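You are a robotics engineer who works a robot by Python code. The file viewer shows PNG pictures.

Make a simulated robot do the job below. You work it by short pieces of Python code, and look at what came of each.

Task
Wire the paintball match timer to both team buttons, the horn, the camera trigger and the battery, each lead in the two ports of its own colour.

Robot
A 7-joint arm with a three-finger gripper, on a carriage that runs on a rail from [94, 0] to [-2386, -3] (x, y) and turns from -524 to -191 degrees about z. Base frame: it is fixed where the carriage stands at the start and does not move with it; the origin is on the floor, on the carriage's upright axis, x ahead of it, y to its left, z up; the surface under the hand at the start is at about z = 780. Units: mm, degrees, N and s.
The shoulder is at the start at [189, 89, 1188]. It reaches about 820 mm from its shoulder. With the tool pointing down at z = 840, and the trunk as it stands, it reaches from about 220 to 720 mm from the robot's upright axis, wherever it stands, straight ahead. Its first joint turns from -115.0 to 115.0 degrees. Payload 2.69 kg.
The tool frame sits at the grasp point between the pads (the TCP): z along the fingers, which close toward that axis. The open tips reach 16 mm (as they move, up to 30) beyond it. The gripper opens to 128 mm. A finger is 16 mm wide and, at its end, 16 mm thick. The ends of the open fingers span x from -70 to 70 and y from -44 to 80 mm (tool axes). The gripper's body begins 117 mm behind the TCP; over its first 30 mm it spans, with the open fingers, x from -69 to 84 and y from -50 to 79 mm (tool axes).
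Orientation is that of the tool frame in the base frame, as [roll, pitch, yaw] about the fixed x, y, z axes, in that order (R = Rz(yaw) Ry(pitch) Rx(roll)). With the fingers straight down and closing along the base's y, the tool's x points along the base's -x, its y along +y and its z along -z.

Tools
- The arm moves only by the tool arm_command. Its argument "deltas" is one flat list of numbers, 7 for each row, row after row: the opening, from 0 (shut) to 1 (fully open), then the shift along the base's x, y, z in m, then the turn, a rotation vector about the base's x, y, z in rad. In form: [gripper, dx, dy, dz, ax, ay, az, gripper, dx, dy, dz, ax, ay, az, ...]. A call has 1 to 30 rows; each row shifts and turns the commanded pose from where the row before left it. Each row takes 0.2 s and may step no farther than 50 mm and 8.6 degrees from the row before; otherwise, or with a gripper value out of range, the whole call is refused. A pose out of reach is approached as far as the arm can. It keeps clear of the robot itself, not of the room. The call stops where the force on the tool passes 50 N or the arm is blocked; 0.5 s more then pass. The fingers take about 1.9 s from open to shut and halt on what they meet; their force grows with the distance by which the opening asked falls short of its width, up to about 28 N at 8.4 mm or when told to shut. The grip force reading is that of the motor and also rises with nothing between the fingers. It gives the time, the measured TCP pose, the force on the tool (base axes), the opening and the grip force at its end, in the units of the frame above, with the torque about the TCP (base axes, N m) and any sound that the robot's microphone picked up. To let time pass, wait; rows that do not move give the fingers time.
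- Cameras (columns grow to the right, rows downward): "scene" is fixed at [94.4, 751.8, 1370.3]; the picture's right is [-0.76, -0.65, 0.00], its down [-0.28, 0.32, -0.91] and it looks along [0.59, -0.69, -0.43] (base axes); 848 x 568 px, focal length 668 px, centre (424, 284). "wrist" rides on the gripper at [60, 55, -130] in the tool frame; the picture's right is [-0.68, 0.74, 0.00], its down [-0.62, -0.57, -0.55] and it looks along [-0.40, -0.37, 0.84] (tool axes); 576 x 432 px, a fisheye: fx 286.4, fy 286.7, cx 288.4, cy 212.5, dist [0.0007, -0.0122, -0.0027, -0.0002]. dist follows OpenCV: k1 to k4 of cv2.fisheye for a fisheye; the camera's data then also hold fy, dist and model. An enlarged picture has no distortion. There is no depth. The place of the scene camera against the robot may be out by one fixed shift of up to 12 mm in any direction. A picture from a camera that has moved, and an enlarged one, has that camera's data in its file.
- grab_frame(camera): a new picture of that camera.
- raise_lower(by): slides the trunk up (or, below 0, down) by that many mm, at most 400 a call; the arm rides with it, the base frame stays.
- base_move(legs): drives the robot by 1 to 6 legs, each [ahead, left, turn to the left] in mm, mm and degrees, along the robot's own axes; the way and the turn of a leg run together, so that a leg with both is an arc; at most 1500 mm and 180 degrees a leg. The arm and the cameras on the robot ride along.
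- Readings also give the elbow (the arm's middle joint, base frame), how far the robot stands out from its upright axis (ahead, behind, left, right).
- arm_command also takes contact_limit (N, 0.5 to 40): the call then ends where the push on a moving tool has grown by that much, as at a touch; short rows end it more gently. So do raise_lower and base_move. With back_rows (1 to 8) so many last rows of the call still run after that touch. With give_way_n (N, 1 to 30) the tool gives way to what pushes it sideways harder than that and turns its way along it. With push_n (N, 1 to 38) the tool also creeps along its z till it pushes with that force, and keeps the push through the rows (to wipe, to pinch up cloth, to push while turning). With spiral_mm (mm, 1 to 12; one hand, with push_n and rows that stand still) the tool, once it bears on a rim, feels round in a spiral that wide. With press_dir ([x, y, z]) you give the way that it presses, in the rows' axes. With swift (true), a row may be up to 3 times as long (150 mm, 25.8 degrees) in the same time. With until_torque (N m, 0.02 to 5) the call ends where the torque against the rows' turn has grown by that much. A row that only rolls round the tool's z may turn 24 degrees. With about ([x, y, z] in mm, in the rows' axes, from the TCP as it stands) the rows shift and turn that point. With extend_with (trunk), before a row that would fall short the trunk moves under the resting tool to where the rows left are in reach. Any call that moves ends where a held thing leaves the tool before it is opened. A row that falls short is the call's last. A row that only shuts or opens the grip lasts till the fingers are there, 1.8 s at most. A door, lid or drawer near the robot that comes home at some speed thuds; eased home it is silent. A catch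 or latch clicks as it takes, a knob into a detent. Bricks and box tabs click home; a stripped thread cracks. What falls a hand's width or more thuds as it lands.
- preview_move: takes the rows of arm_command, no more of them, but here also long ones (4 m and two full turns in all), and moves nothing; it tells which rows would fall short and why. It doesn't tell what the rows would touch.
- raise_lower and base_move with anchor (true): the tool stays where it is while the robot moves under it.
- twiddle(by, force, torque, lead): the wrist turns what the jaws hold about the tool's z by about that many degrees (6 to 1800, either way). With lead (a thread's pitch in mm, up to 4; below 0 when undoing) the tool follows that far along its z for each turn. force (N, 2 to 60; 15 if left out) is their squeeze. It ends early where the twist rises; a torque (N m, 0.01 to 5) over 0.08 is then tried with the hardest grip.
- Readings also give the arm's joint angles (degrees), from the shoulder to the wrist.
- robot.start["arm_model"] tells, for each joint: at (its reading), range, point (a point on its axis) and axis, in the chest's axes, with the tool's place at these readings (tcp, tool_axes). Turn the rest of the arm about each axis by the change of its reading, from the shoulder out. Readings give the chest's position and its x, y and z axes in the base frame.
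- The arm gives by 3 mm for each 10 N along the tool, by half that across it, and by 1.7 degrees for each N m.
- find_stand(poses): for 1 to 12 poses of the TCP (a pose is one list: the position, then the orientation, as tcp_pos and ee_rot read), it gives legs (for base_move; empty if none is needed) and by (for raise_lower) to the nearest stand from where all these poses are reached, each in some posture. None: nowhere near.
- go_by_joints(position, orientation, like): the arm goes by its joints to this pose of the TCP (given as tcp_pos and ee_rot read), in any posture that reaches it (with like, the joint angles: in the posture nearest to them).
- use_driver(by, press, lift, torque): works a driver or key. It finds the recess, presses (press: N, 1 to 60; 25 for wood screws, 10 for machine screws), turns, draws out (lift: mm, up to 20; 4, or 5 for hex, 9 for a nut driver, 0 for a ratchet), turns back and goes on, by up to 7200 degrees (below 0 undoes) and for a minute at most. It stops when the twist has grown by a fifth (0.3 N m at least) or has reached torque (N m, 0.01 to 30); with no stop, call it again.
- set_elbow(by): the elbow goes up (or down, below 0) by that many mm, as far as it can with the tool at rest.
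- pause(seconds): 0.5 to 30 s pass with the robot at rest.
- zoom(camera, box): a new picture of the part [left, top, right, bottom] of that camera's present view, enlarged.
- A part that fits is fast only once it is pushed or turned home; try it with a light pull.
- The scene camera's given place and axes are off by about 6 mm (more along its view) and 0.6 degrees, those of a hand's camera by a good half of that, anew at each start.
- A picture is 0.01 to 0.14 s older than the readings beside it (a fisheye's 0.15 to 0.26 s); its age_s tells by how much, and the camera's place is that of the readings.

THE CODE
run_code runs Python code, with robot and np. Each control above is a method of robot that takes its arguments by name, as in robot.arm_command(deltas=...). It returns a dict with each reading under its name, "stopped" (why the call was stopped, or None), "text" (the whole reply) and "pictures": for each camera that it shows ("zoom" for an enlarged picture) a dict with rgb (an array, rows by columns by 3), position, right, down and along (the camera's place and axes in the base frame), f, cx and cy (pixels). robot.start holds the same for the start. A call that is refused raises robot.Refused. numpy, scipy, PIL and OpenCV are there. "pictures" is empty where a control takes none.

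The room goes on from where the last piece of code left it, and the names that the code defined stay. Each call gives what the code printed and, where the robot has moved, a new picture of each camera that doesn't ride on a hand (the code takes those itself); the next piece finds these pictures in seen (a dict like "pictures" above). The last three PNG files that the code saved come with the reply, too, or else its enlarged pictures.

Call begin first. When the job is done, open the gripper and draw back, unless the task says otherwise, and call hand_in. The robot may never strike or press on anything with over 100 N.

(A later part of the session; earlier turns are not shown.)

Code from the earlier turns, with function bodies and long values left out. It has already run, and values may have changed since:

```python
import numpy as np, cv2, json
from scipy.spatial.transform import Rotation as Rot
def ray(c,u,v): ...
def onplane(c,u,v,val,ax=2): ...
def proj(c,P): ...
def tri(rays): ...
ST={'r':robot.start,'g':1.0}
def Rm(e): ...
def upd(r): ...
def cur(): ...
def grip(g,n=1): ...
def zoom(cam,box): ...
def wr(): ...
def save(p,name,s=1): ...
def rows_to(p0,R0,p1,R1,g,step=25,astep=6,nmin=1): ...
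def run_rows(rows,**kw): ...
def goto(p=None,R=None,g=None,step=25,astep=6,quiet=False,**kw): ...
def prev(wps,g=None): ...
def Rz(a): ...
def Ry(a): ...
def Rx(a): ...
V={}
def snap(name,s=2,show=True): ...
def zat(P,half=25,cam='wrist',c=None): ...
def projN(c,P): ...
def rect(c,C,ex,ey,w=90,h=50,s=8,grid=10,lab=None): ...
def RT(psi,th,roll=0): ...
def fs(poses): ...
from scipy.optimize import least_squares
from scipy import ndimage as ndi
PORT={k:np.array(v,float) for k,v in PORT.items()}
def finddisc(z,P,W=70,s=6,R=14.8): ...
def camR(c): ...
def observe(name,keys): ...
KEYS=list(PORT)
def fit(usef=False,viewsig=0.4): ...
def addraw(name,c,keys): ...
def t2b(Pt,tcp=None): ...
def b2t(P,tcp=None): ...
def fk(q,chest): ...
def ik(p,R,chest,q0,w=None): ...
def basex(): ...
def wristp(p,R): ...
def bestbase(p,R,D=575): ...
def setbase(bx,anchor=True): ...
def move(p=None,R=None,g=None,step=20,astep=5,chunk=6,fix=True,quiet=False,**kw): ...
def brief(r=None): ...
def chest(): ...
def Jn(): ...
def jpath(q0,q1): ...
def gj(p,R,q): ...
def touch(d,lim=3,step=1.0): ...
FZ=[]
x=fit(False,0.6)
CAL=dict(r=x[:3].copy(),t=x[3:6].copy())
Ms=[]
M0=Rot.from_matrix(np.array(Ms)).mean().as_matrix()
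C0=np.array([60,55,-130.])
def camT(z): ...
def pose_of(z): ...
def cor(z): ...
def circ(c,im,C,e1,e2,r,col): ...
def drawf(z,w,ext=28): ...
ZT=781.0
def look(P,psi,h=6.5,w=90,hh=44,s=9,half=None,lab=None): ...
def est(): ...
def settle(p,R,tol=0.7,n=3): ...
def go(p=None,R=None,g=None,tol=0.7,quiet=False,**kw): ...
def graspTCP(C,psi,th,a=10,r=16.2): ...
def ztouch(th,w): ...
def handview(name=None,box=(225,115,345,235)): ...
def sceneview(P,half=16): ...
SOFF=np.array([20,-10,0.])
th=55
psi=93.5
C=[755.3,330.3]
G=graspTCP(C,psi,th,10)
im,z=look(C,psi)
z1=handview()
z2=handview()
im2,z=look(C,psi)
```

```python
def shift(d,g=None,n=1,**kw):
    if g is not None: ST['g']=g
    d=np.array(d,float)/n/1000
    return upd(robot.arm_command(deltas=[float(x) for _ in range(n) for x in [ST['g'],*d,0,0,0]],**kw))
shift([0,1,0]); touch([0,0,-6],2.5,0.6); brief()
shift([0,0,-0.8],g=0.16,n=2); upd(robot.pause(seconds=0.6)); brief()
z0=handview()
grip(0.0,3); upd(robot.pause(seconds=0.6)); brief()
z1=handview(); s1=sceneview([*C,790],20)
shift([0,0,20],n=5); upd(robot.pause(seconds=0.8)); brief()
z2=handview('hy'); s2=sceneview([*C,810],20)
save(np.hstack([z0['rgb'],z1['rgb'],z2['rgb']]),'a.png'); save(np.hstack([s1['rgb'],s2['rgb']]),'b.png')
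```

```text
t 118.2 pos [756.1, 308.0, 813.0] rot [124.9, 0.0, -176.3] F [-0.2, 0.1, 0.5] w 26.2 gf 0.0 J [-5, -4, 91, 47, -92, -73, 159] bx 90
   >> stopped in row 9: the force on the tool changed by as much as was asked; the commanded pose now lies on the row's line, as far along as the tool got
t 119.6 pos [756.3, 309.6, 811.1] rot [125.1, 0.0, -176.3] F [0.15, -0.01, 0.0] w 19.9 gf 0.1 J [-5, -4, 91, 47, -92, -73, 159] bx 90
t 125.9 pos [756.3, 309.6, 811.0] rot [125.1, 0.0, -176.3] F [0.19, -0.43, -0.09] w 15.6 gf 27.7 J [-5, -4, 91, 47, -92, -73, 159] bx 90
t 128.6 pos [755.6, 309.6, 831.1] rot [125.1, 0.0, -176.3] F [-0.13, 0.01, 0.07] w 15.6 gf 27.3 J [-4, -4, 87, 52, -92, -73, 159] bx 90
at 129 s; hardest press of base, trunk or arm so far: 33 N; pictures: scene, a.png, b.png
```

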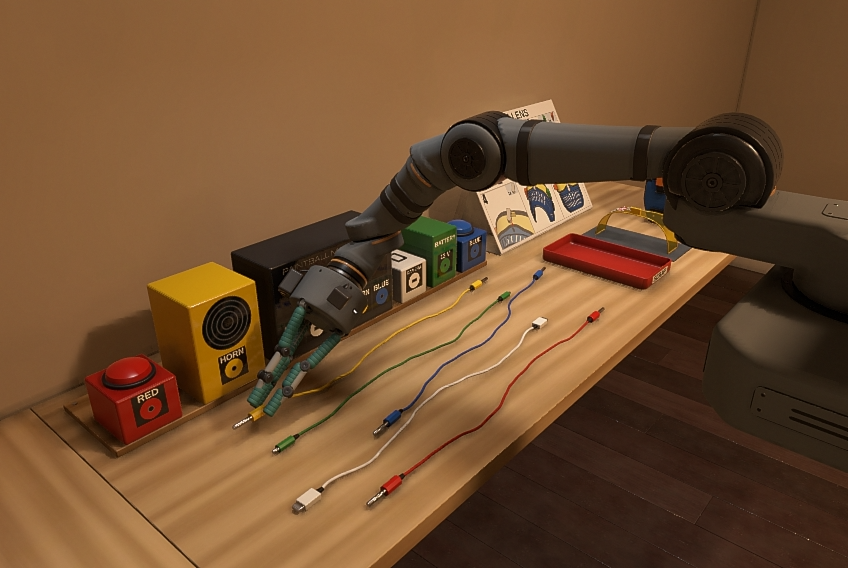

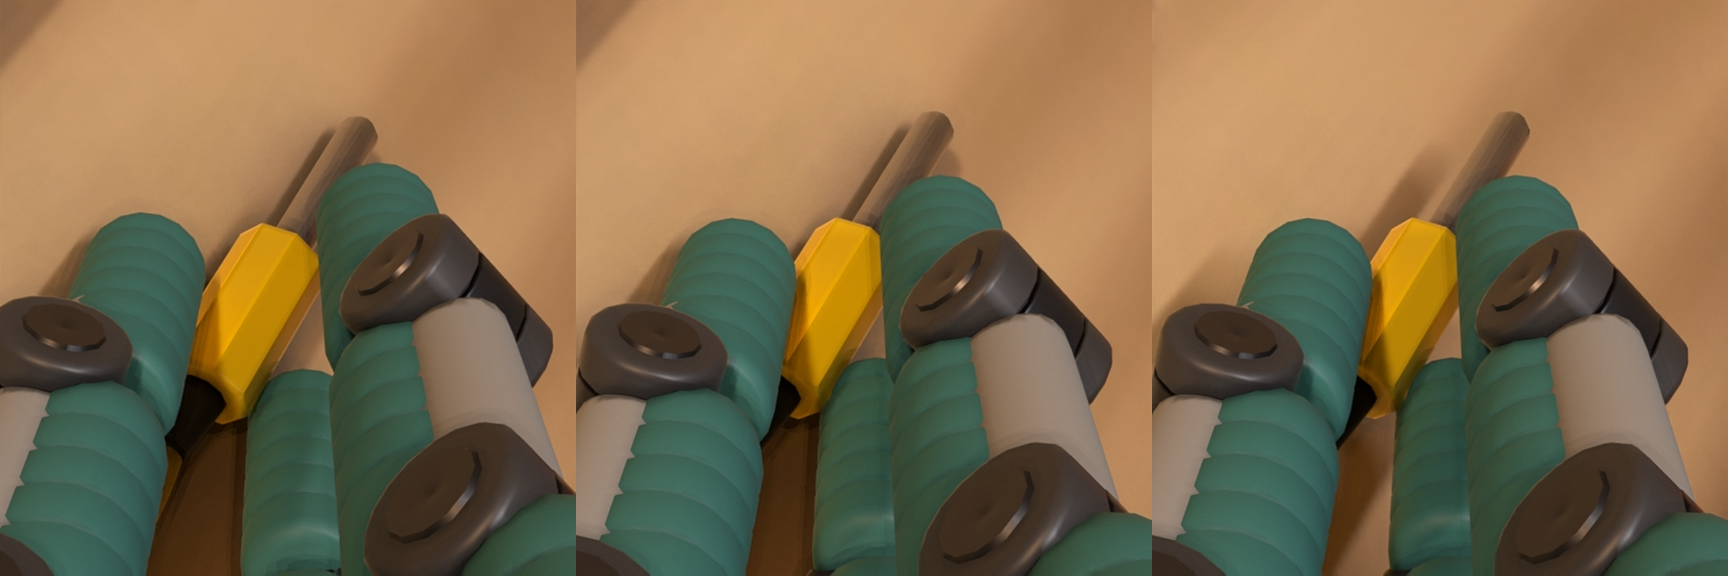

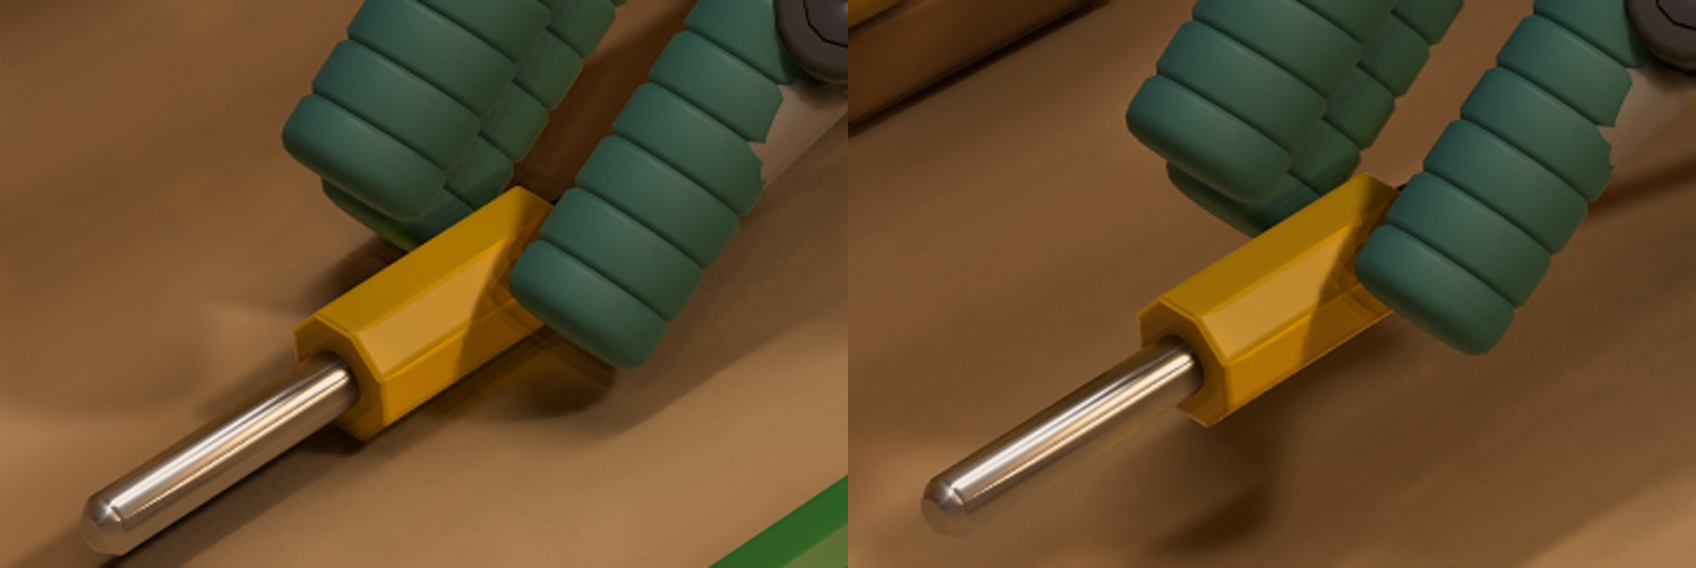

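```python
DIM={'jack':dict(W=13,L=26,pin=30,pr=3.175),'dc':dict(W=11,L=26,pin=9.5,pr=2.75),'usb':dict(W=16.5,H=8,L=26,pin=9.5,pw=12,ph=4.5)}
def pframe(th):
    t=np.radians(th); return np.array([0,np.cos(t),np.sin(t)]),np.array([1.,0,0]),np.array([0,np.sin(t),-np.cos(t)])
def plugpose(th,s,l,h,pitch=0,yaw=0,roll=0):
    f,lf,u=pframe(th); B=np.array([f,lf,u]).T
    return B@np.array([s,l,h]),B@Rot.from_euler('xyz',[roll,-pitch,yaw],degrees=True).as_matrix()
def section(kind):
    d=DIM[kind]
    if kind=='usb': return np.array([[1,1],[-1,1],[-1,-1],[1,-1]])*[d['W']/2,d['H']/2]
    a=np.radians(22.5+45*np.arange(8)); return np.c_[np.cos(a),np.sin(a)]*d['W']/2/np.cos(np.radians(22.5))
def plugedges(kind,C,B,eye):
    d=DIM[kind]; e=B.T@(eye-C); E=[]
    def prism(S,x0,x1,rear=True):
        n=len(S); vis=[]
        for i in range(n):
            m=(S[i]+S[(i+1)%n])/2; vis.append((e[1:]-m)@m>0)
        for i in range(n):
            if vis[i] or vis[i-1]: E.append((np.r_[x0,S[i]],np.r_[x1,S[i]],'long'))
            if vis[i] or e[0]>x1: E.append((np.r_[x1,S[i]],np.r_[x1,S[(i+1)%n]],'front'))
            if rear and (vis[i] or e[0]<x0): E.append((np.r_[x0,S[i]],np.r_[x0,S[(i+1)%n]],'rear'))
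    prism(section(kind),-13,13)
    if kind=='usb': prism(np.array([[1,1],[-1,1],[-1,-1],[1,-1]])*[d['pw']/2,d['ph']/2],13,13+d['pin'],False)
    else:
        n=np.array([0,-e[2],e[1]]); n/=np.linalg.norm(n); xc=13+d['pin']-d['pr']
        for sg in (1,-1): E.append((np.array([16,0,0])+sg*d['pr']*n,np.array([xc,0,0])+sg*d['pr']*n,'pin'))
        v=e-[xc,0,0]; v/=np.linalg.norm(v); m=np.cross(v,n); m*=np.sign(m[0]); A=np.linspace(0,np.pi,9)
        for a0,a1 in zip(A[:-1],A[1:]): E.append(tuple(np.array([xc,0,0])+d['pr']*(np.cos(a)*n+np.sin(a)*m) for a in (a0,a1))+('tip',))
    return [(C+B@a,C+B@b,t) for a,b,t in E]
def drawplug(c,im,kind,C,B,col=(0,255,255),sc=1):
    for a,b,t in plugedges(kind,C,B,c['position']):
        u,v=projN(c,np.array([a,b])); cv2.line(im,tuple(np.int32((np.array([u[0],v[0]])*sc+(sc-1)/2)*16).tolist()),tuple(np.int32((np.array([u[1],v[1]])*sc+(sc-1)/2)*16).tolist()),col,1,cv2.LINE_AA,4)
    return im
def big(z,sc): return cv2.resize(z['rgb'],None,fx=sc,fy=sc,interpolation=cv2.INTER_CUBIC)
z=handview('hy',(255,130,325,210)); 
C_,B_=plugpose(55,20.6,0,-23.5)
save(np.hstack([big(z,1.5),drawplug(camT(z),big(z,1.5),'jack',C_,B_,sc=1.5)]),'a.png')
```

```text
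at 131 s; hardest press of base, trunk or arm so far: 33 N; pictures: a.png
```

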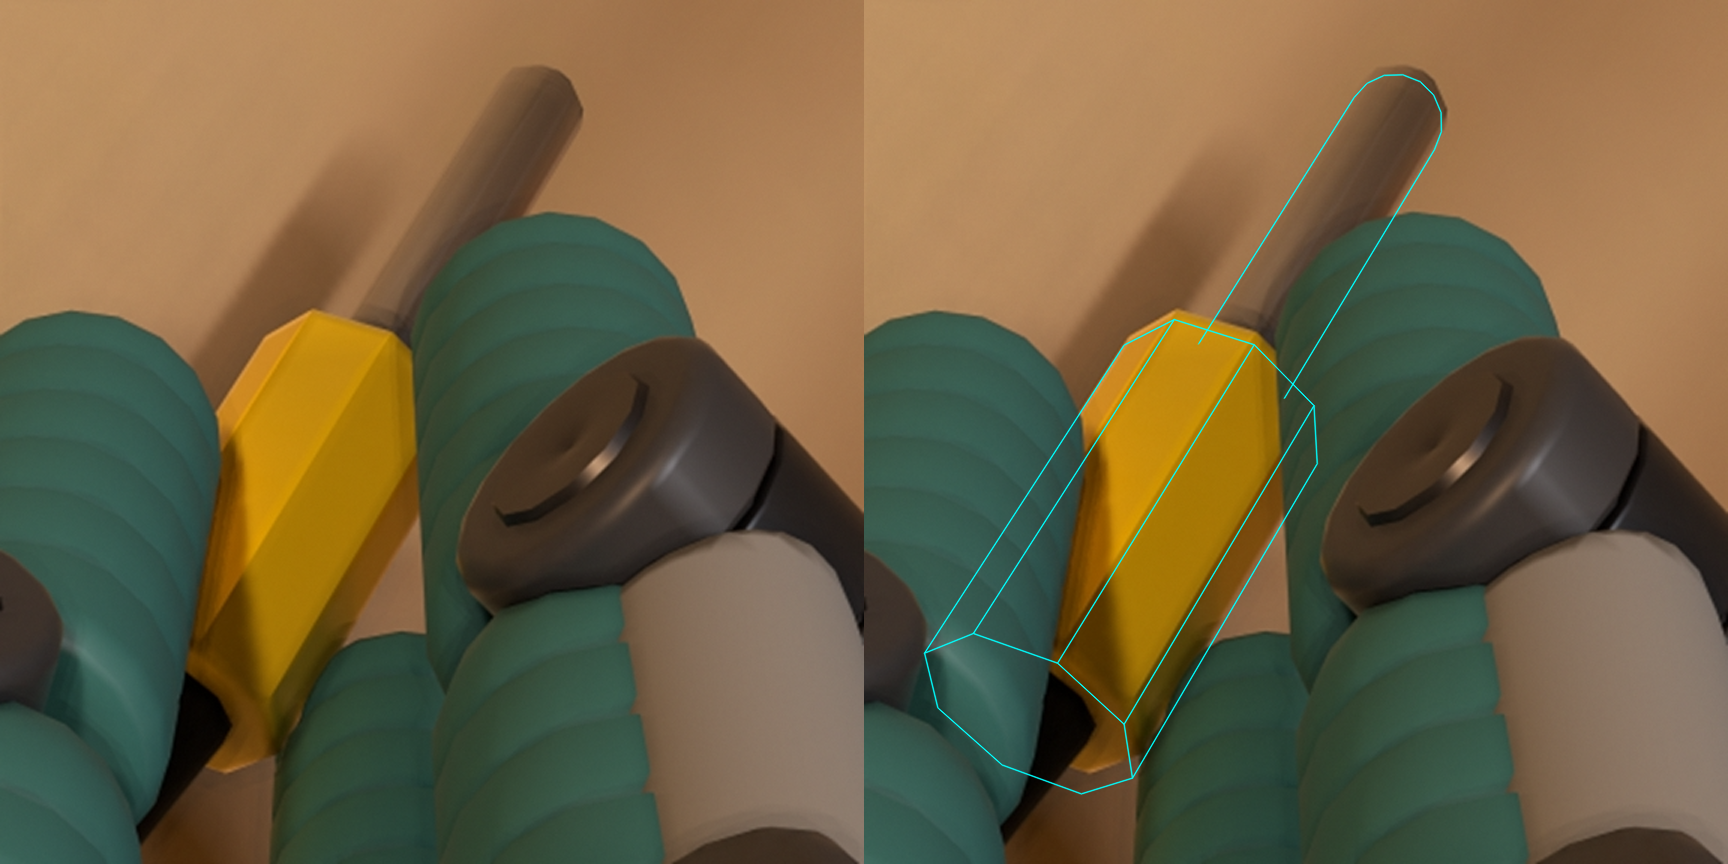

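```python
def occl(P,eye,w):
    r=w/2+8; t=np.linspace(0.45,0.995,70)[:,None,None]; X=eye+(P-eye)[None]*t; o=np.zeros(len(P),bool)
    for az in (90,-30,210):
        d=np.array([np.cos(np.radians(az)),np.sin(np.radians(az))])
        o|=((np.linalg.norm(X[...,:2]-r*d,axis=-1)<(8.7 if az!=210 else 7.0))&(X[...,2]<28.5)).any(0)
        for zz in (-10,-55): o|=(np.linalg.norm(X-np.r_[(r+7)*d,zz],axis=-1)<13).any(0)
    return o
def edgefit(views,kind,posef,x0,sig,srs=(2.0,1.2,0.7,0.5)):
    x=np.array(x0,float); x0=x.copy(); sig=np.array(sig,float)
    fb=[ndi.gaussian_filter(c['rgb'].astype(np.float32),(1.2,1.2,0)) for c,_ in views]
    def pts(x,c):
        C,B=posef(x); P=[];T=[];Wt=[]
        for a,b,t in plugedges(kind,C,B,c['position'] if 'eye0' not in c else C+B@c['eye0']):
            n={'long':12,'pin':12 if kind=='jack' else 4,'tip':1}.get(t,6 if kind=='usb' else 3)
            for s in (np.arange(n)+.5)/n: P.append(a+(b-a)*(0.08+0.84*s)); T.append(b-a); Wt.append({'tip':0.5,'rear':0.6}.get(t,1))
        return np.array(P),np.array(T),np.array(Wt)
    for sr in srs:
        D=[]
        for (c,w),f in zip(views,fb):
            c=dict(c); C,B=posef(x); c['eye0']=B.T@(c['position']-C)
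            P,T,Wt=pts(x,c); uv=np.array(projN(c,P)).T; t=np.array(projN(c,P+T*0.01)).T-uv; t/=np.linalg.norm(t,axis=1)[:,None]; n=np.c_[-t[:,1],t[:,0]]
            ppm=c['f']/((C-c['position'])@c['along']); ks=np.arange(-sr*ppm,sr*ppm+.01,0.5)
            X=uv[:,0,None]+n[:,0,None]*ks;Y=uv[:,1,None]+n[:,1,None]*ks
            pr=np.stack([ndi.map_coordinates(f[...,k],[Y,X],order=1,mode='nearest') for k in range(3)],-1)
            g=np.linalg.norm(np.gradient(pr,axis=1),axis=-1)*2; gs=g*np.exp(-0.5*(ks/(sr*ppm))**2); j=gs.argmax(1); gm=g[np.arange(len(j)),j]
            ok=(j>0)&(j<len(ks)-1)&(gm>1.2)&(uv>3).all(1)&(uv[:,0]<f.shape[1]-3)&(uv[:,1]<f.shape[0]-3)
            if w is not None: ok&=~w(P,c['position'])
            D.append((c,uv+n*ks[j][:,None],n,ok*Wt*np.minimum(1,gm/4),ppm))
        def res(x):
            o=[]
            for c,q,n,wt,ppm in D:
                uv=np.array(projN(c,pts(x,c)[0])).T; o.append(((uv-q)*n).sum(1)/ppm*wt/0.25)
            return np.r_[np.concatenate(o),(x-x0)/sig*2]
        s=least_squares(res,x,loss='cauchy',diff_step=None,x_scale=1.0); x=s.x
    wt=np.concatenate([d[3] for d in D]); rr=s.fun[:len(wt)][wt>0]*0.25
    return x,len(rr),float(np.median(np.abs(rr)))
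H={}
def inhand(kind,x0=None,th=None,sig=(3,0.15,2,4,0.6,2),box=(250,125,335,215),show=True):
    th=th or H['th']; x0=H['x'] if x0 is None else x0
    z=handview(None,box); c=camT(z); w=ST['r']['gripper_width']; x0=np.array(x0,float)
    x,n,e=edgefit([(c,lambda P,e:occl(P,e,w))],kind,lambda x:plugpose(th,*x),x0,sig)
    H.update(x=x,th=th,kind=kind); print('in hand s,l,h,pitch,yaw,roll',np.round(x,2).tolist(),n,round(e,2))
    return drawplug(c,big(z,1.3),kind,*plugpose(th,*x),sc=1.3)
im=inhand('jack',[21.5,0,-23.5,0,0,0],55)
move([745,305,865],RT(50,55),fix=False,step=10,astep=4)
setbase(45,anchor=False)
go([755,306,856],RT(0,55),step=10,astep=4)
im2=inhand('jack')
save(np.hstack([im,im2]),'a.png'); snap('h1')
```

```text
in hand s,l,h,pitch,yaw,roll [21.94, -0.01, -24.11, 0.31, -0.3, -0.55] 69 0.05
t 136.4 pos [743.9, 306.1, 864.8] rot [124.9, 0.1, 140.1] F [0.5, 0.6, -0.7] w 15.6 gf 27.7 J [-17, 1, 64, 116, -17, -64, 107] bx 89
t 147.3 pos [755.2, 305.4, 855.5] rot [125.1, 0.0, 90.1] F [-0.4, 0.24, -0.13] w 15.6 gf 27.5 J [-41, 7, 68, 100, 54, -53, 94] bx 48
in hand s,l,h,pitch,yaw,roll [22.35, -0.02, -24.12, -0.24, -0.26, -0.56] 70 0.09
at 149 s; hardest press of base, trunk or arm so far: 33 N; pictures: scene, a.png, h1.png
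```

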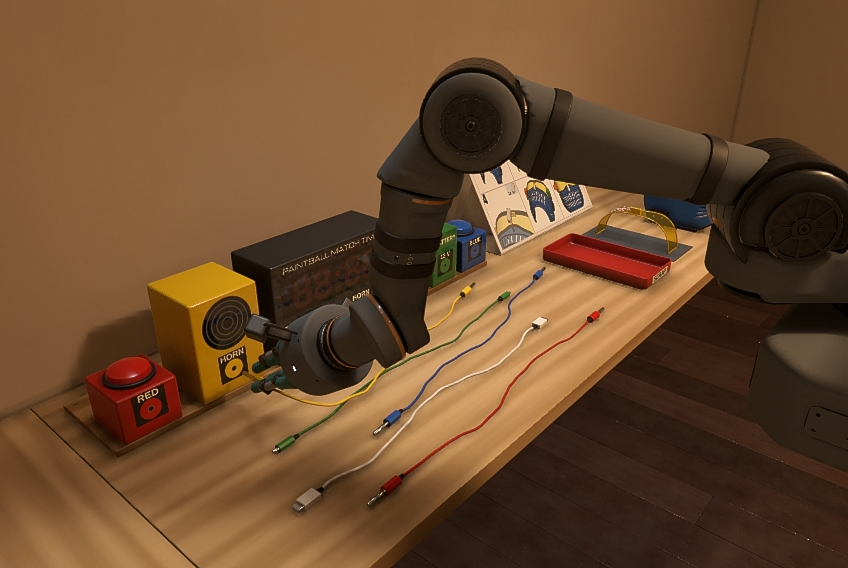

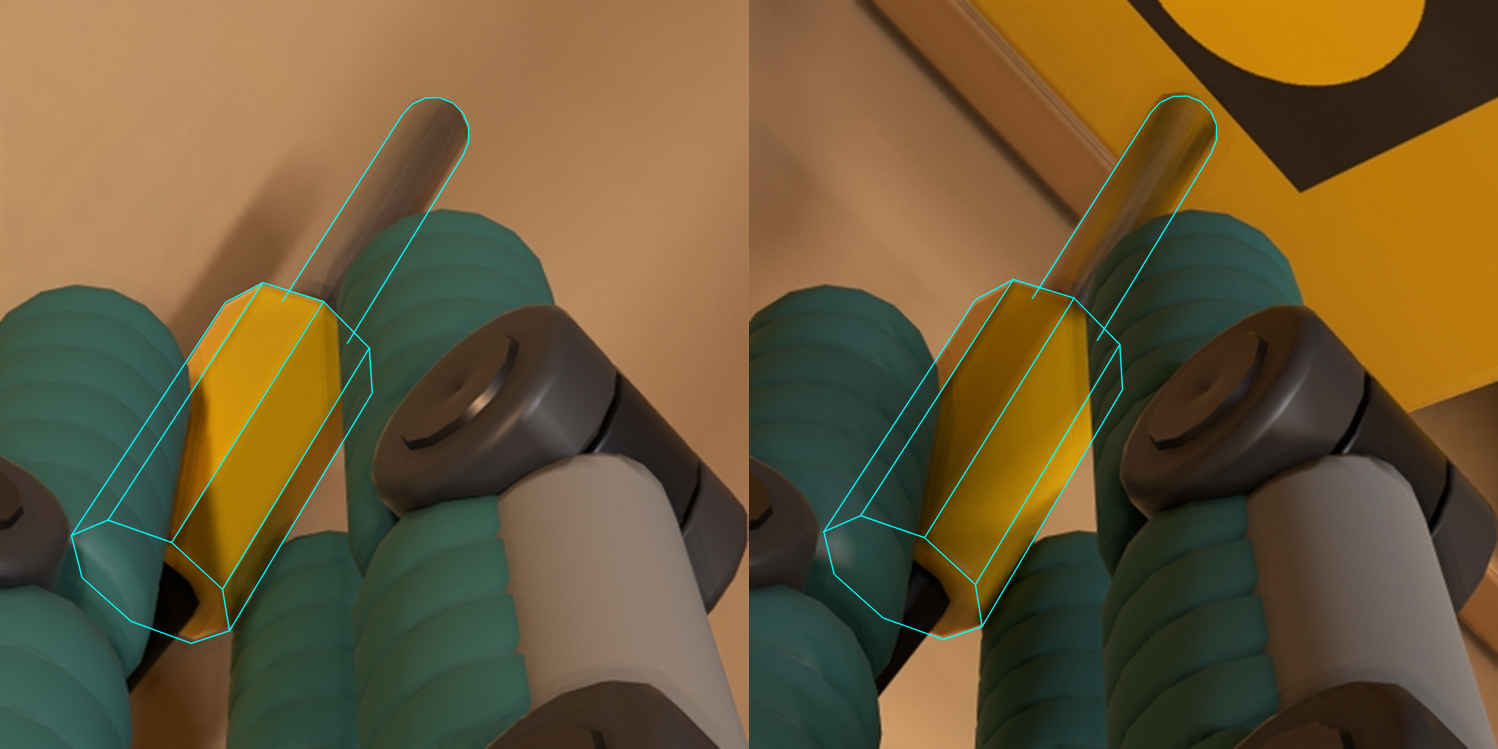

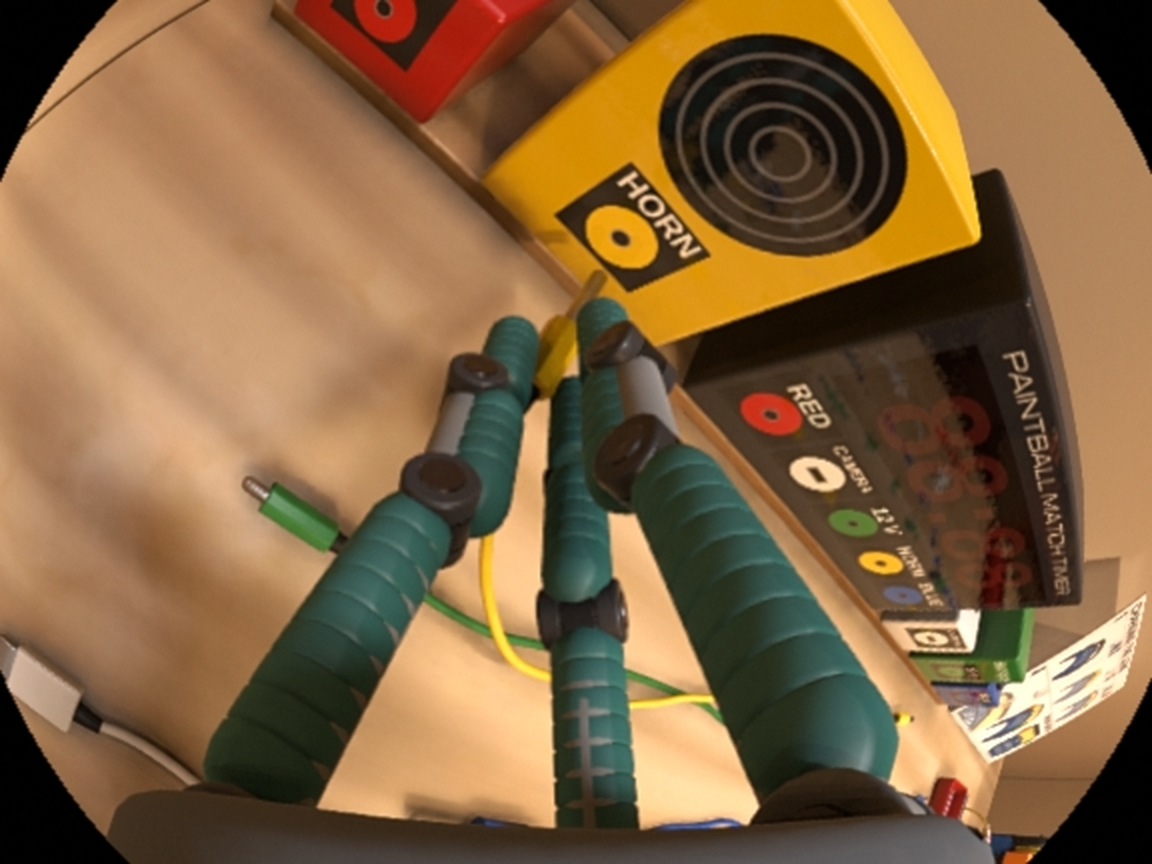

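```python
def tipT():
    C,B=plugpose(H['th'],*H['x']); return C+B[:,0]*(13+DIM[H['kind']]['pin']),B
def porterr(k,pr=True):
    c=wr(); c['tcp']=cur(); P=PORT[k]; z=zat(P,34,c=cor(c)); zc=cor(z); Q,inl,R,im=finddisc(zc,P,W=50)
    p,Rt=pose_of(z); t,B=tipT(); tip=p+Rt.apply(t); Bb=Rt.as_matrix()@B; ax=Bb[:,0]
    if inl<0.45: Q=P.copy(); print('  (disc not seen, using the map)')
    e=Q-tip
    if pr: print(k,'disc',Q,'inl %.2f R %.2f'%(inl,R),'tip',tip,'err',np.round(e,2).tolist(),'pitch %.1f yaw %.1f roll %.1f'%(np.degrees(np.arcsin(ax[2])),np.degrees(np.arctan2(ax[1],ax[0])),np.degrees(np.arcsin(Bb[2,1]))))
    im=drawplug(camT(z),big(z,1.3),H['kind'],*plugpose(H['th'],*H['x']),sc=1.3)
    return e,im
def align(k,gap,n=4,tol=0.35):
    for it in range(n):
        e,im=porterr(k); d=e-[gap,0,0]
        if np.hypot(d[1],d[2])<tol and abs(d[0])<1.2: break
        shift(d,n=max(1,int(np.linalg.norm(d)/4))); upd(robot.pause(seconds=0.5))
    else: e,im=porterr(k)
    return e,im
e,im=align('horn',5); brief()
save(im,'a.png'); save(sceneview(PORT['horn']-[10,0,0],22),'b.png')
```

```text
horn disc [842.4 306.3 829.4] inl 1.00 R 15.02 tip [820.3 305.3 830.9] err [22.14, 0.96, -1.5] pitch -0.3 yaw -0.3 roll -0.5
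horn disc [842.4 306.3 829.6] inl 0.93 R 15.12 tip [835.3 306.3 830.8] err [7.1, 0.03, -1.18] pitch -0.3 yaw -0.3 roll -0.5
horn disc [842.4 306.2 830.2] inl 0.94 R 15.05 tip [838.2 306.4 829.7] err [4.2, -0.28, 0.58] pitch -0.4 yaw -0.3 roll -0.5
horn disc [842.4 305.8 830.2] inl 0.93 R 15.06 tip [837.1 305.6 831.1] err [5.34, 0.26, -0.82] pitch -0.4 yaw -0.2 roll -0.6
horn disc [842.4 305.9 829.3] inl 0.93 R 15.08 tip [837.8 306.3 829.2] err [4.66, -0.46, 0.18] pitch -0.4 yaw -0.3 roll -0.5
t 157.8 pos [771.8, 305.7, 853.8] rot [125.2, 0.0, 90.0] F [-0.16, -0.49, 0.01] w 15.6 gf 27.8 J [-40, 7, 69, 95, 54, -50, 90] bx 48
at 159 s; hardest press of base, trunk or arm so far: 33 N; pictures: scene, a.png, b.png
```

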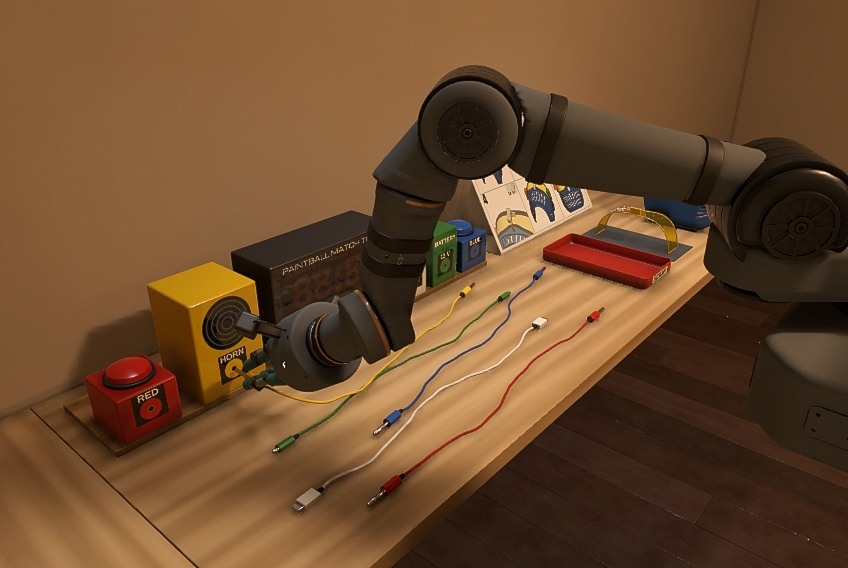

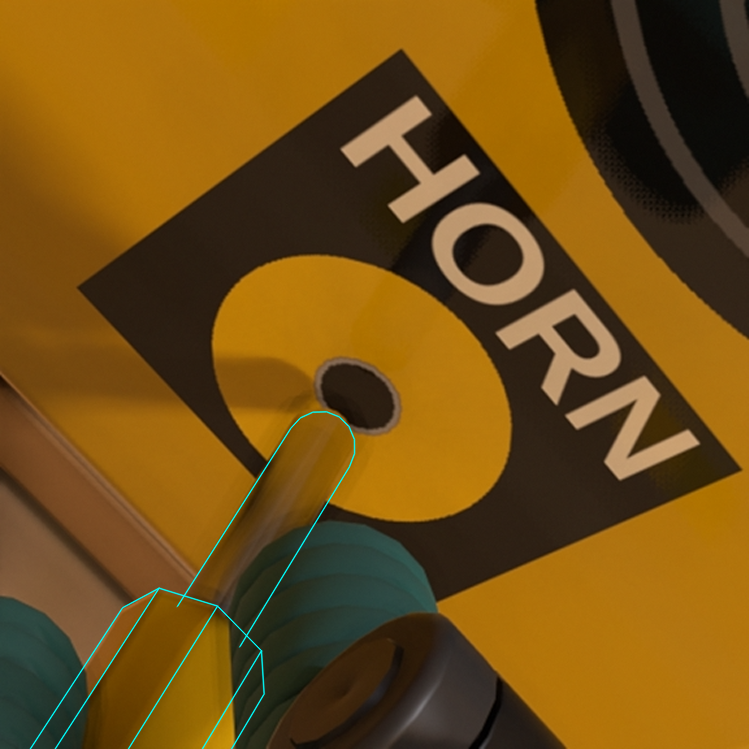

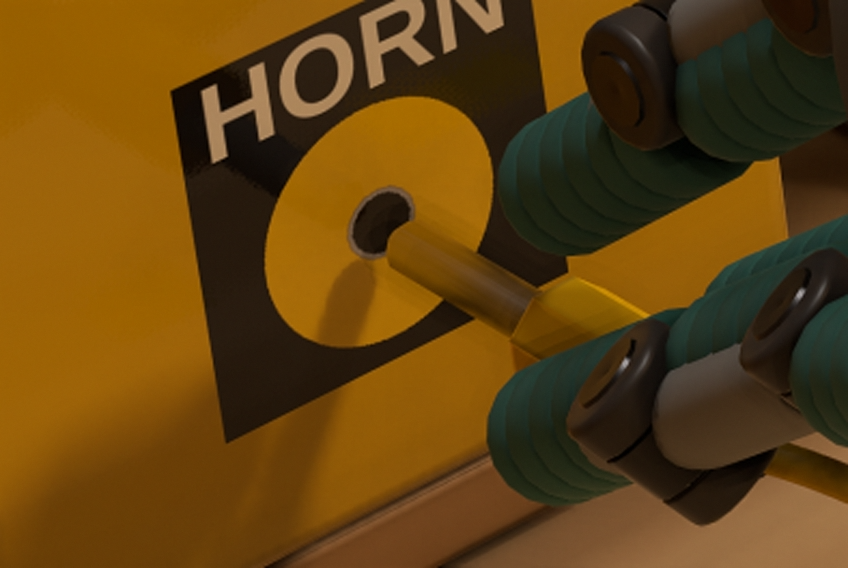

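```python
def F(): 
    upd(robot.pause(seconds=0.6)); return np.array(ST['r']['mean force'])
for i in range(4):
    r=touch([4,0,0],4,0.6); st=r['stopped']; f=r['ft_force']; 
    if 'sound' in r['text'] or st: brief(r)
    print(f,F(),end=' '); e,im=porterr('horn')
    if st: break
im2=inhand('jack')
save(np.hstack([im,im2]),'a.png'); save(sceneview(PORT['horn']-[10,0,0],22),'b.png')
```

```text
[0.2, -1.2, -0.4] [-0.1 -0.3 -0.6] horn disc [842.4 306.5 830.4] inl 0.82 R 15.04 tip [842.  307.2 829.6] err [0.45, -0.65, 0.84] pitch -0.4 yaw -0.3 roll -0.5
[1.0, 0.1, 0.0] [ 0.1  0.  -0.3] horn disc [842.4 307.1 830. ] inl 0.83 R 15.09 tip [845.9 307.1 830. ] err [-3.5, -0.03, 0.0] pitch -0.4 yaw -0.3 roll -0.5
[0.2, -1.7, -0.5] [-0.3 -1.1 -0.2] horn disc [842.4 305.9 830.3] inl 0.75 R 15.07 tip [850.1 305.8 829.8] err [-7.63, 0.1, 0.5] pitch -0.4 yaw -0.5 roll -0.6
[-2.2, -0.4, -0.2] [-2.3 -0.2 -0.2] horn disc [842.4 306.3 828.6] inl 0.74 R 15.15 tip [853.  306.3 828.6] err [-10.52, -0.01, -0.02] pitch -0.5 yaw -0.5 roll -0.5
in hand s,l,h,pitch,yaw,roll [22.28, -0.04, -24.13, -0.7, -0.49, -0.61] 68 0.05
at 174 s; hardest press of base, trunk or arm so far: 33 N; pictures: scene, a.png, b.png
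```

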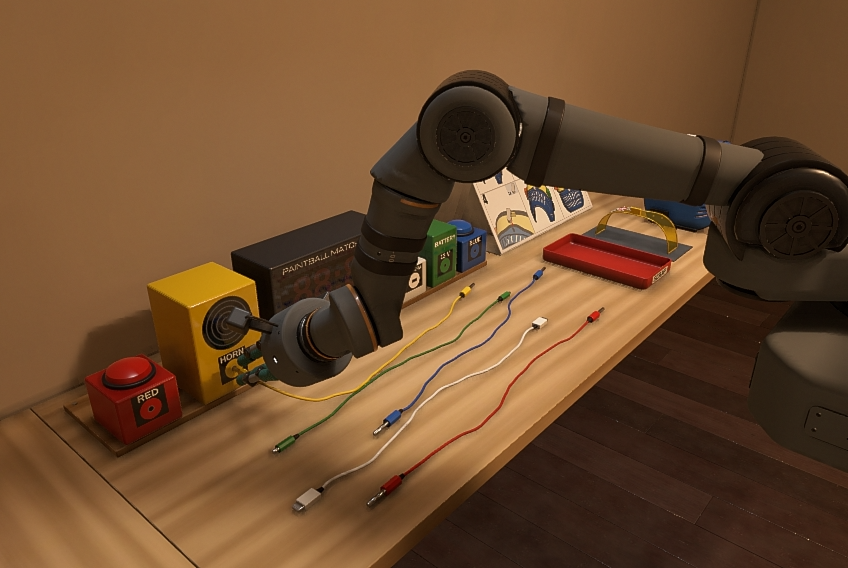

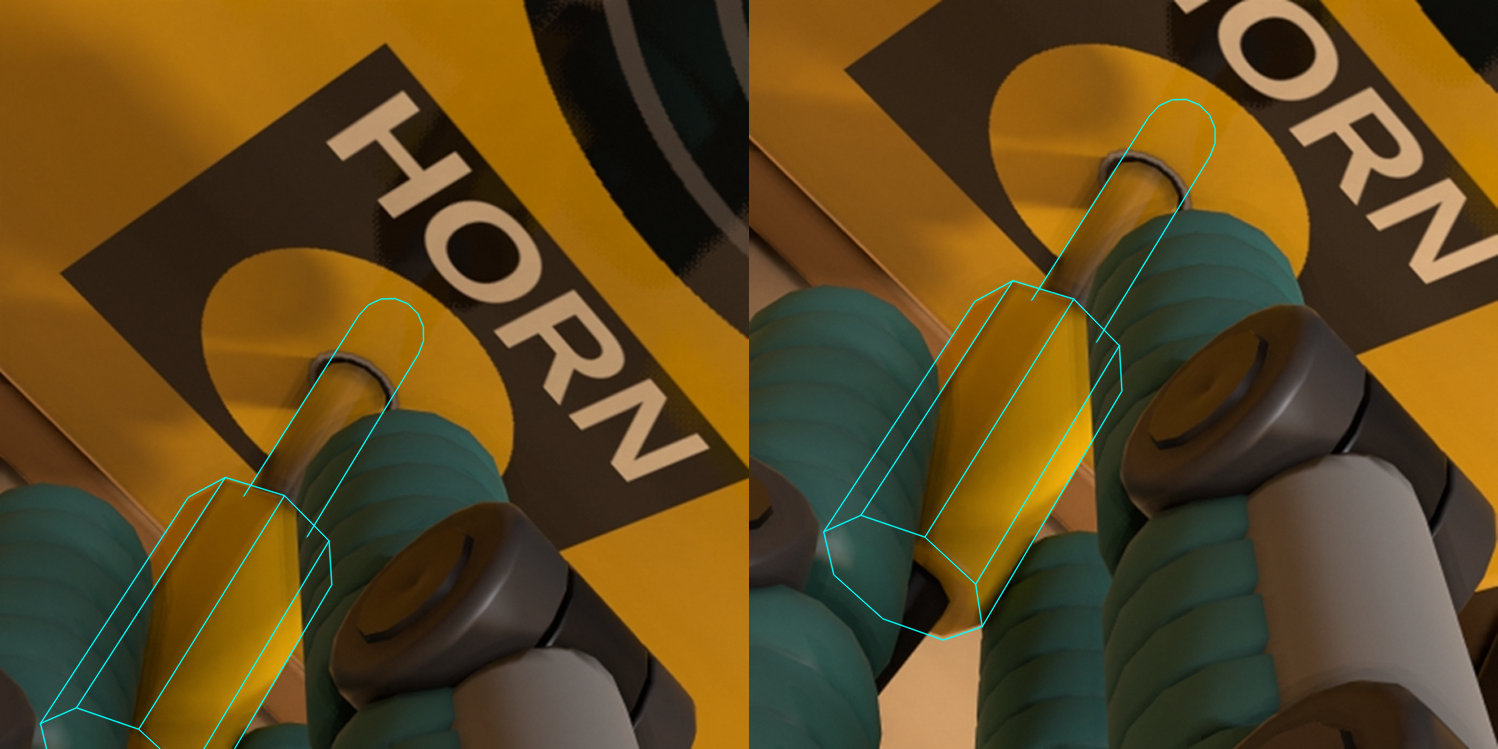

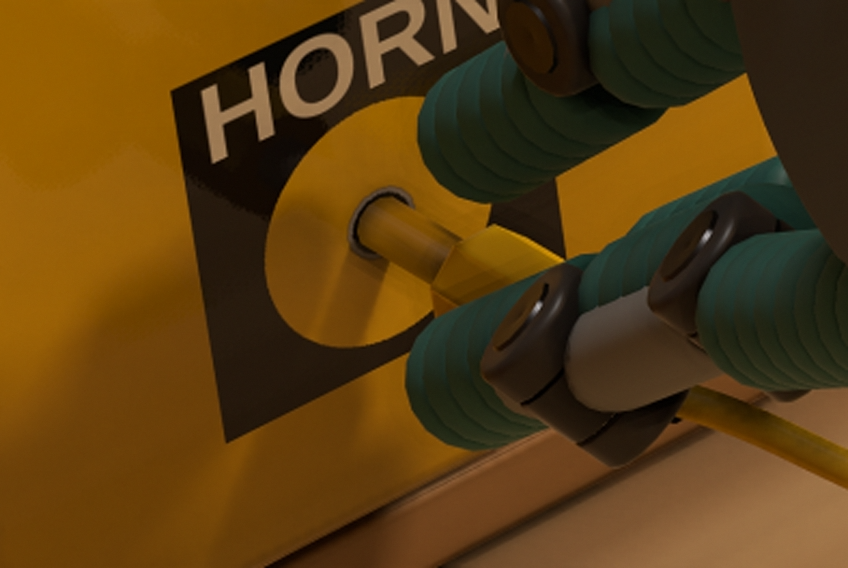

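```python
def extra(r):
    return [l for l in r['text'].split('\n') if not l.split(':')[0] in ('time_s','tcp_pos','ee_rot','ft_force','ft_torque','gripper_width','grip_force','joint angles','elbow','trunk travel left (down, up)','robot x, y, heading','stands out','chest position','chest axes','mean force',"joints allow a turn about the tool's z of",'stops so far') and not l.startswith('hardest press of base, trunk or arm so far: 33')]
def pushlog(k,steps,fmax=14,lim=8,maxdepth=None):
    for s in steps:
        r=touch([s,0,0],lim,0.6); ex=extra(r); f=F(); ex+=extra(ST['r'])
        e,im=porterr(k,False); print('depth %.1f'%-e[0],'dyz',np.round(e[1:],1),'F',f,'T',ST['r']['ft_torque'],ex)
        if abs(f[0])>fmax or np.hypot(f[1],f[2])>8 or (maxdepth and -e[0]>maxdepth): break
    return e,im
e,im=pushlog('horn',[4,4,4,3,2,2,1.5,1.5],fmax=12,maxdepth=30)
im2=inhand('jack')
save(np.hstack([im,im2]),'a.png'); save(sceneview(PORT['horn']-[10,0,0],22),'b.png')
```

```text
depth 15.8 dyz [0.6 1.3] F [-2.9 -1.5 -0.9] T [-0.01, 0.12, -0.07] []
depth 18.4 dyz [-0.1  1. ] F [-5.2 -2.4  0.8] T [-0.04, 0.07, -0.13] []
depth 19.2 dyz [-0.   0.8] F [-9.8 -2.1  0.8] T [-0.05, 0.18, -0.11] []
depth 23.0 dyz [-0.1  1.5] F [-9.4 -1.8  0.5] T [-0.05, 0.16, -0.07] []
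depth 24.0 dyz [-0.3  0.7] F [-9.4 -2.1  0.7] T [-0.02, 0.19, -0.06] []
depth 26.5 dyz [0.3 1.5] F [-9.5 -1.9  1.2] T [-0.05, 0.18, -0.06] []
  (disc not seen, using the map)
depth 29.0 dyz [-0.8  1.6] F [-9.6 -2.   0.4] T [-0.05, 0.22, -0.06] []
  (disc not seen, using the map)
depth 28.6 dyz [-0.2  1.1] F [-12.1  -3.1   1. ] T [-0.03, 0.22, -0.11] ['heard: snap']
in hand s,l,h,pitch,yaw,roll [22.08, -0.05, -23.98, -1.55, -1.51, -0.14] 59 0.07
at 197 s; hardest press of base, trunk or arm so far: 33 N; pictures: scene, a.png, b.png
```

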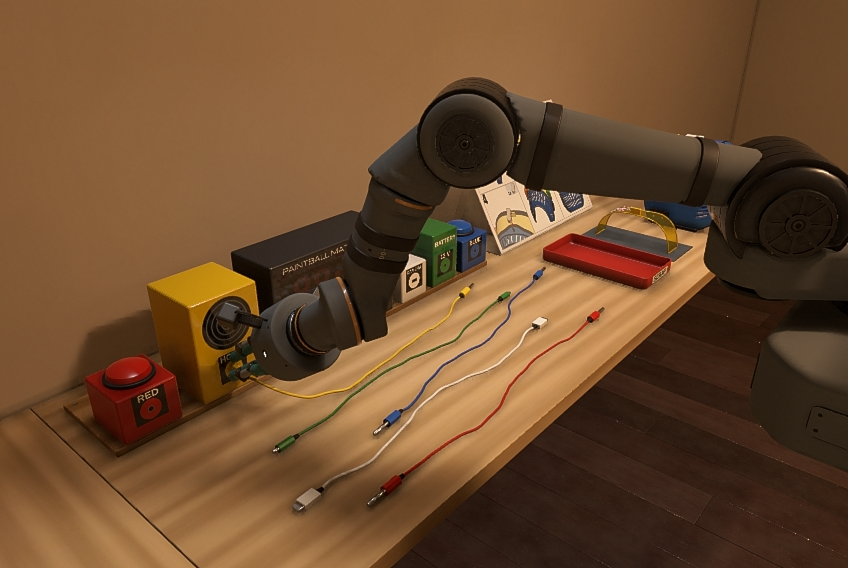

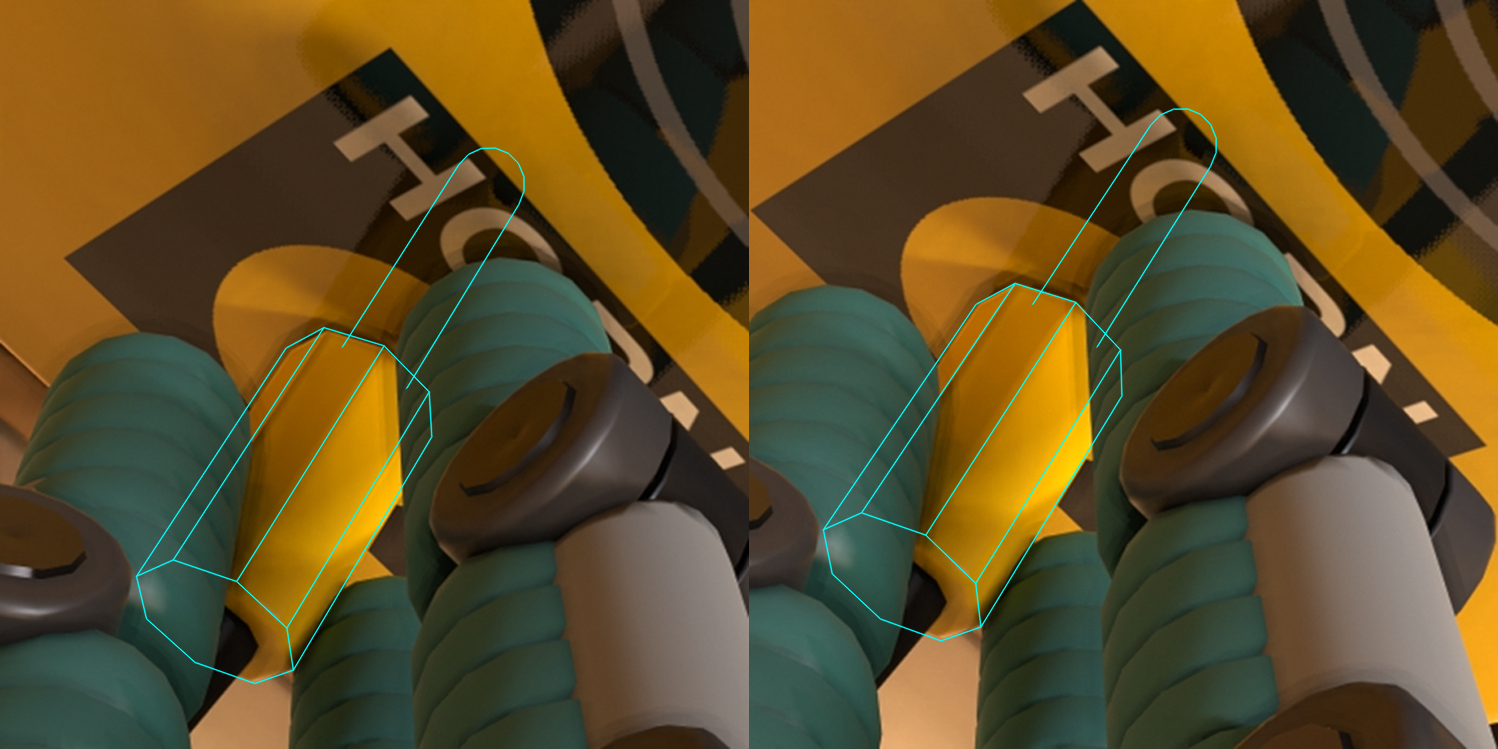

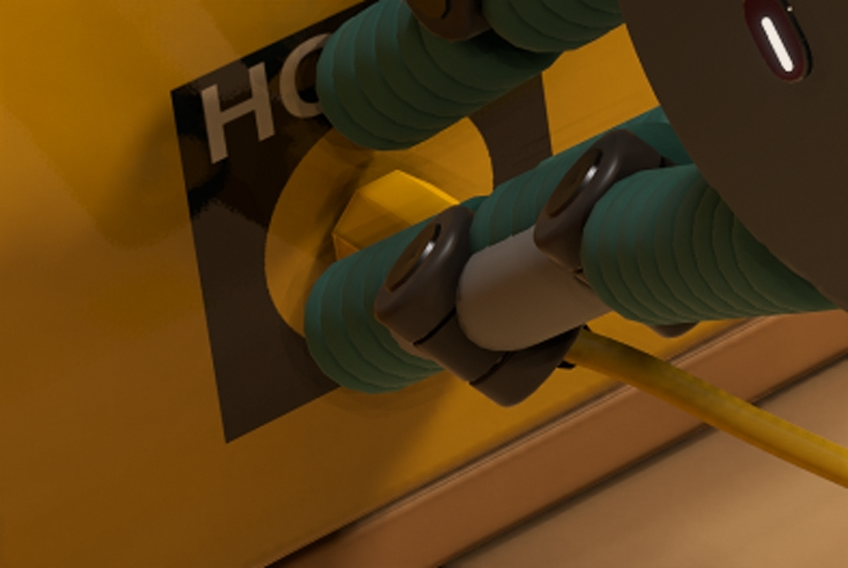

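```python
def relax(target=0.0,n=6,k=0.22):
    for i in range(n):
        f=F()
        if abs(f[0]-target)<1.2: break
        shift([np.clip((f[0]-target)*k,-2.5,2.5),np.clip(f[1]*0.15,-.7,.7),np.clip(f[2]*0.15,-.7,.7)])
    return f
shift([1,-0.4,0]); print(F(),extra(ST['r']))
print('relaxed',relax(0)); print('pull',relax(3.5),extra(ST['r'])); e,im=porterr('horn'); print(relax(1))
def release(g=0.17):
    shift([-0.5,0,0],g=g); upd(robot.pause(seconds=0.8)); print('opened',ST['r']['gripper_width'],ST['r']['mean force'])
    shift([-6,0,0],n=3); shift([-10,0,5],g=0.22,n=3); shift([-20,0,20],n=4); print(F())
release()
snap('h2',show=False)
z=zat(PORT['horn']-[10,0,0],34,c=cor(V['h2']))
def seatview(k,kind,z=None):
    if z is None:
        c=wr(); c['tcp']=cur(); z=zat(PORT[k]-[10,0,0],32,c=cor(c))
    c=cor(z); Q,inl,R,_=finddisc(c,PORT[k],W=50)
    if inl<0.4: Q=PORT[k]
    pf=lambda x:(Q+np.array([-13-x[0],0,0]),Rot.from_euler('xyz',[x[3],-x[1],x[2]],degrees=True).as_matrix())
    x,n,e=edgefit([(c,None)],kind,pf,[0.5,0,0,0],[3,1,1,5]); print(k,'disc inl %.2f'%inl,'gap,pitch,yaw,roll',np.round(x,2).tolist(),n,round(e,2))
    return np.hstack([big(z,1.3),drawplug(c,big(z,1.3),kind,*pf(x),sc=1.3)])
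save(seatview('horn','jack',z),'a.png'); save(sceneview(PORT['horn']-[10,0,0],22),'b.png')
```

```text
[-13.4  -2.6   1.5] []
relaxed [-2.3  1.4 -0.7]
pull [2.7 1.1 0.2] []
  (disc not seen, using the map)
horn disc [842.4 305.9 830.3] inl 0.24 R 14.99 tip [870.4 304.8 828.9] err [-28.0, 1.14, 1.47] pitch -1.5 yaw -1.5 roll -0.1
[ 1.2 -0.6  0.5]
opened 21.5 [-2.01, 1.51, 0.81]
[-0.2  0.2 -0.1]
horn disc inl 0.70 gap,pitch,yaw,roll [1.39, 0.14, 0.02, -6.8] 104 0.13
at 217 s; hardest press of base, trunk or arm so far: 33 N; pictures: scene, a.png, b.png
```

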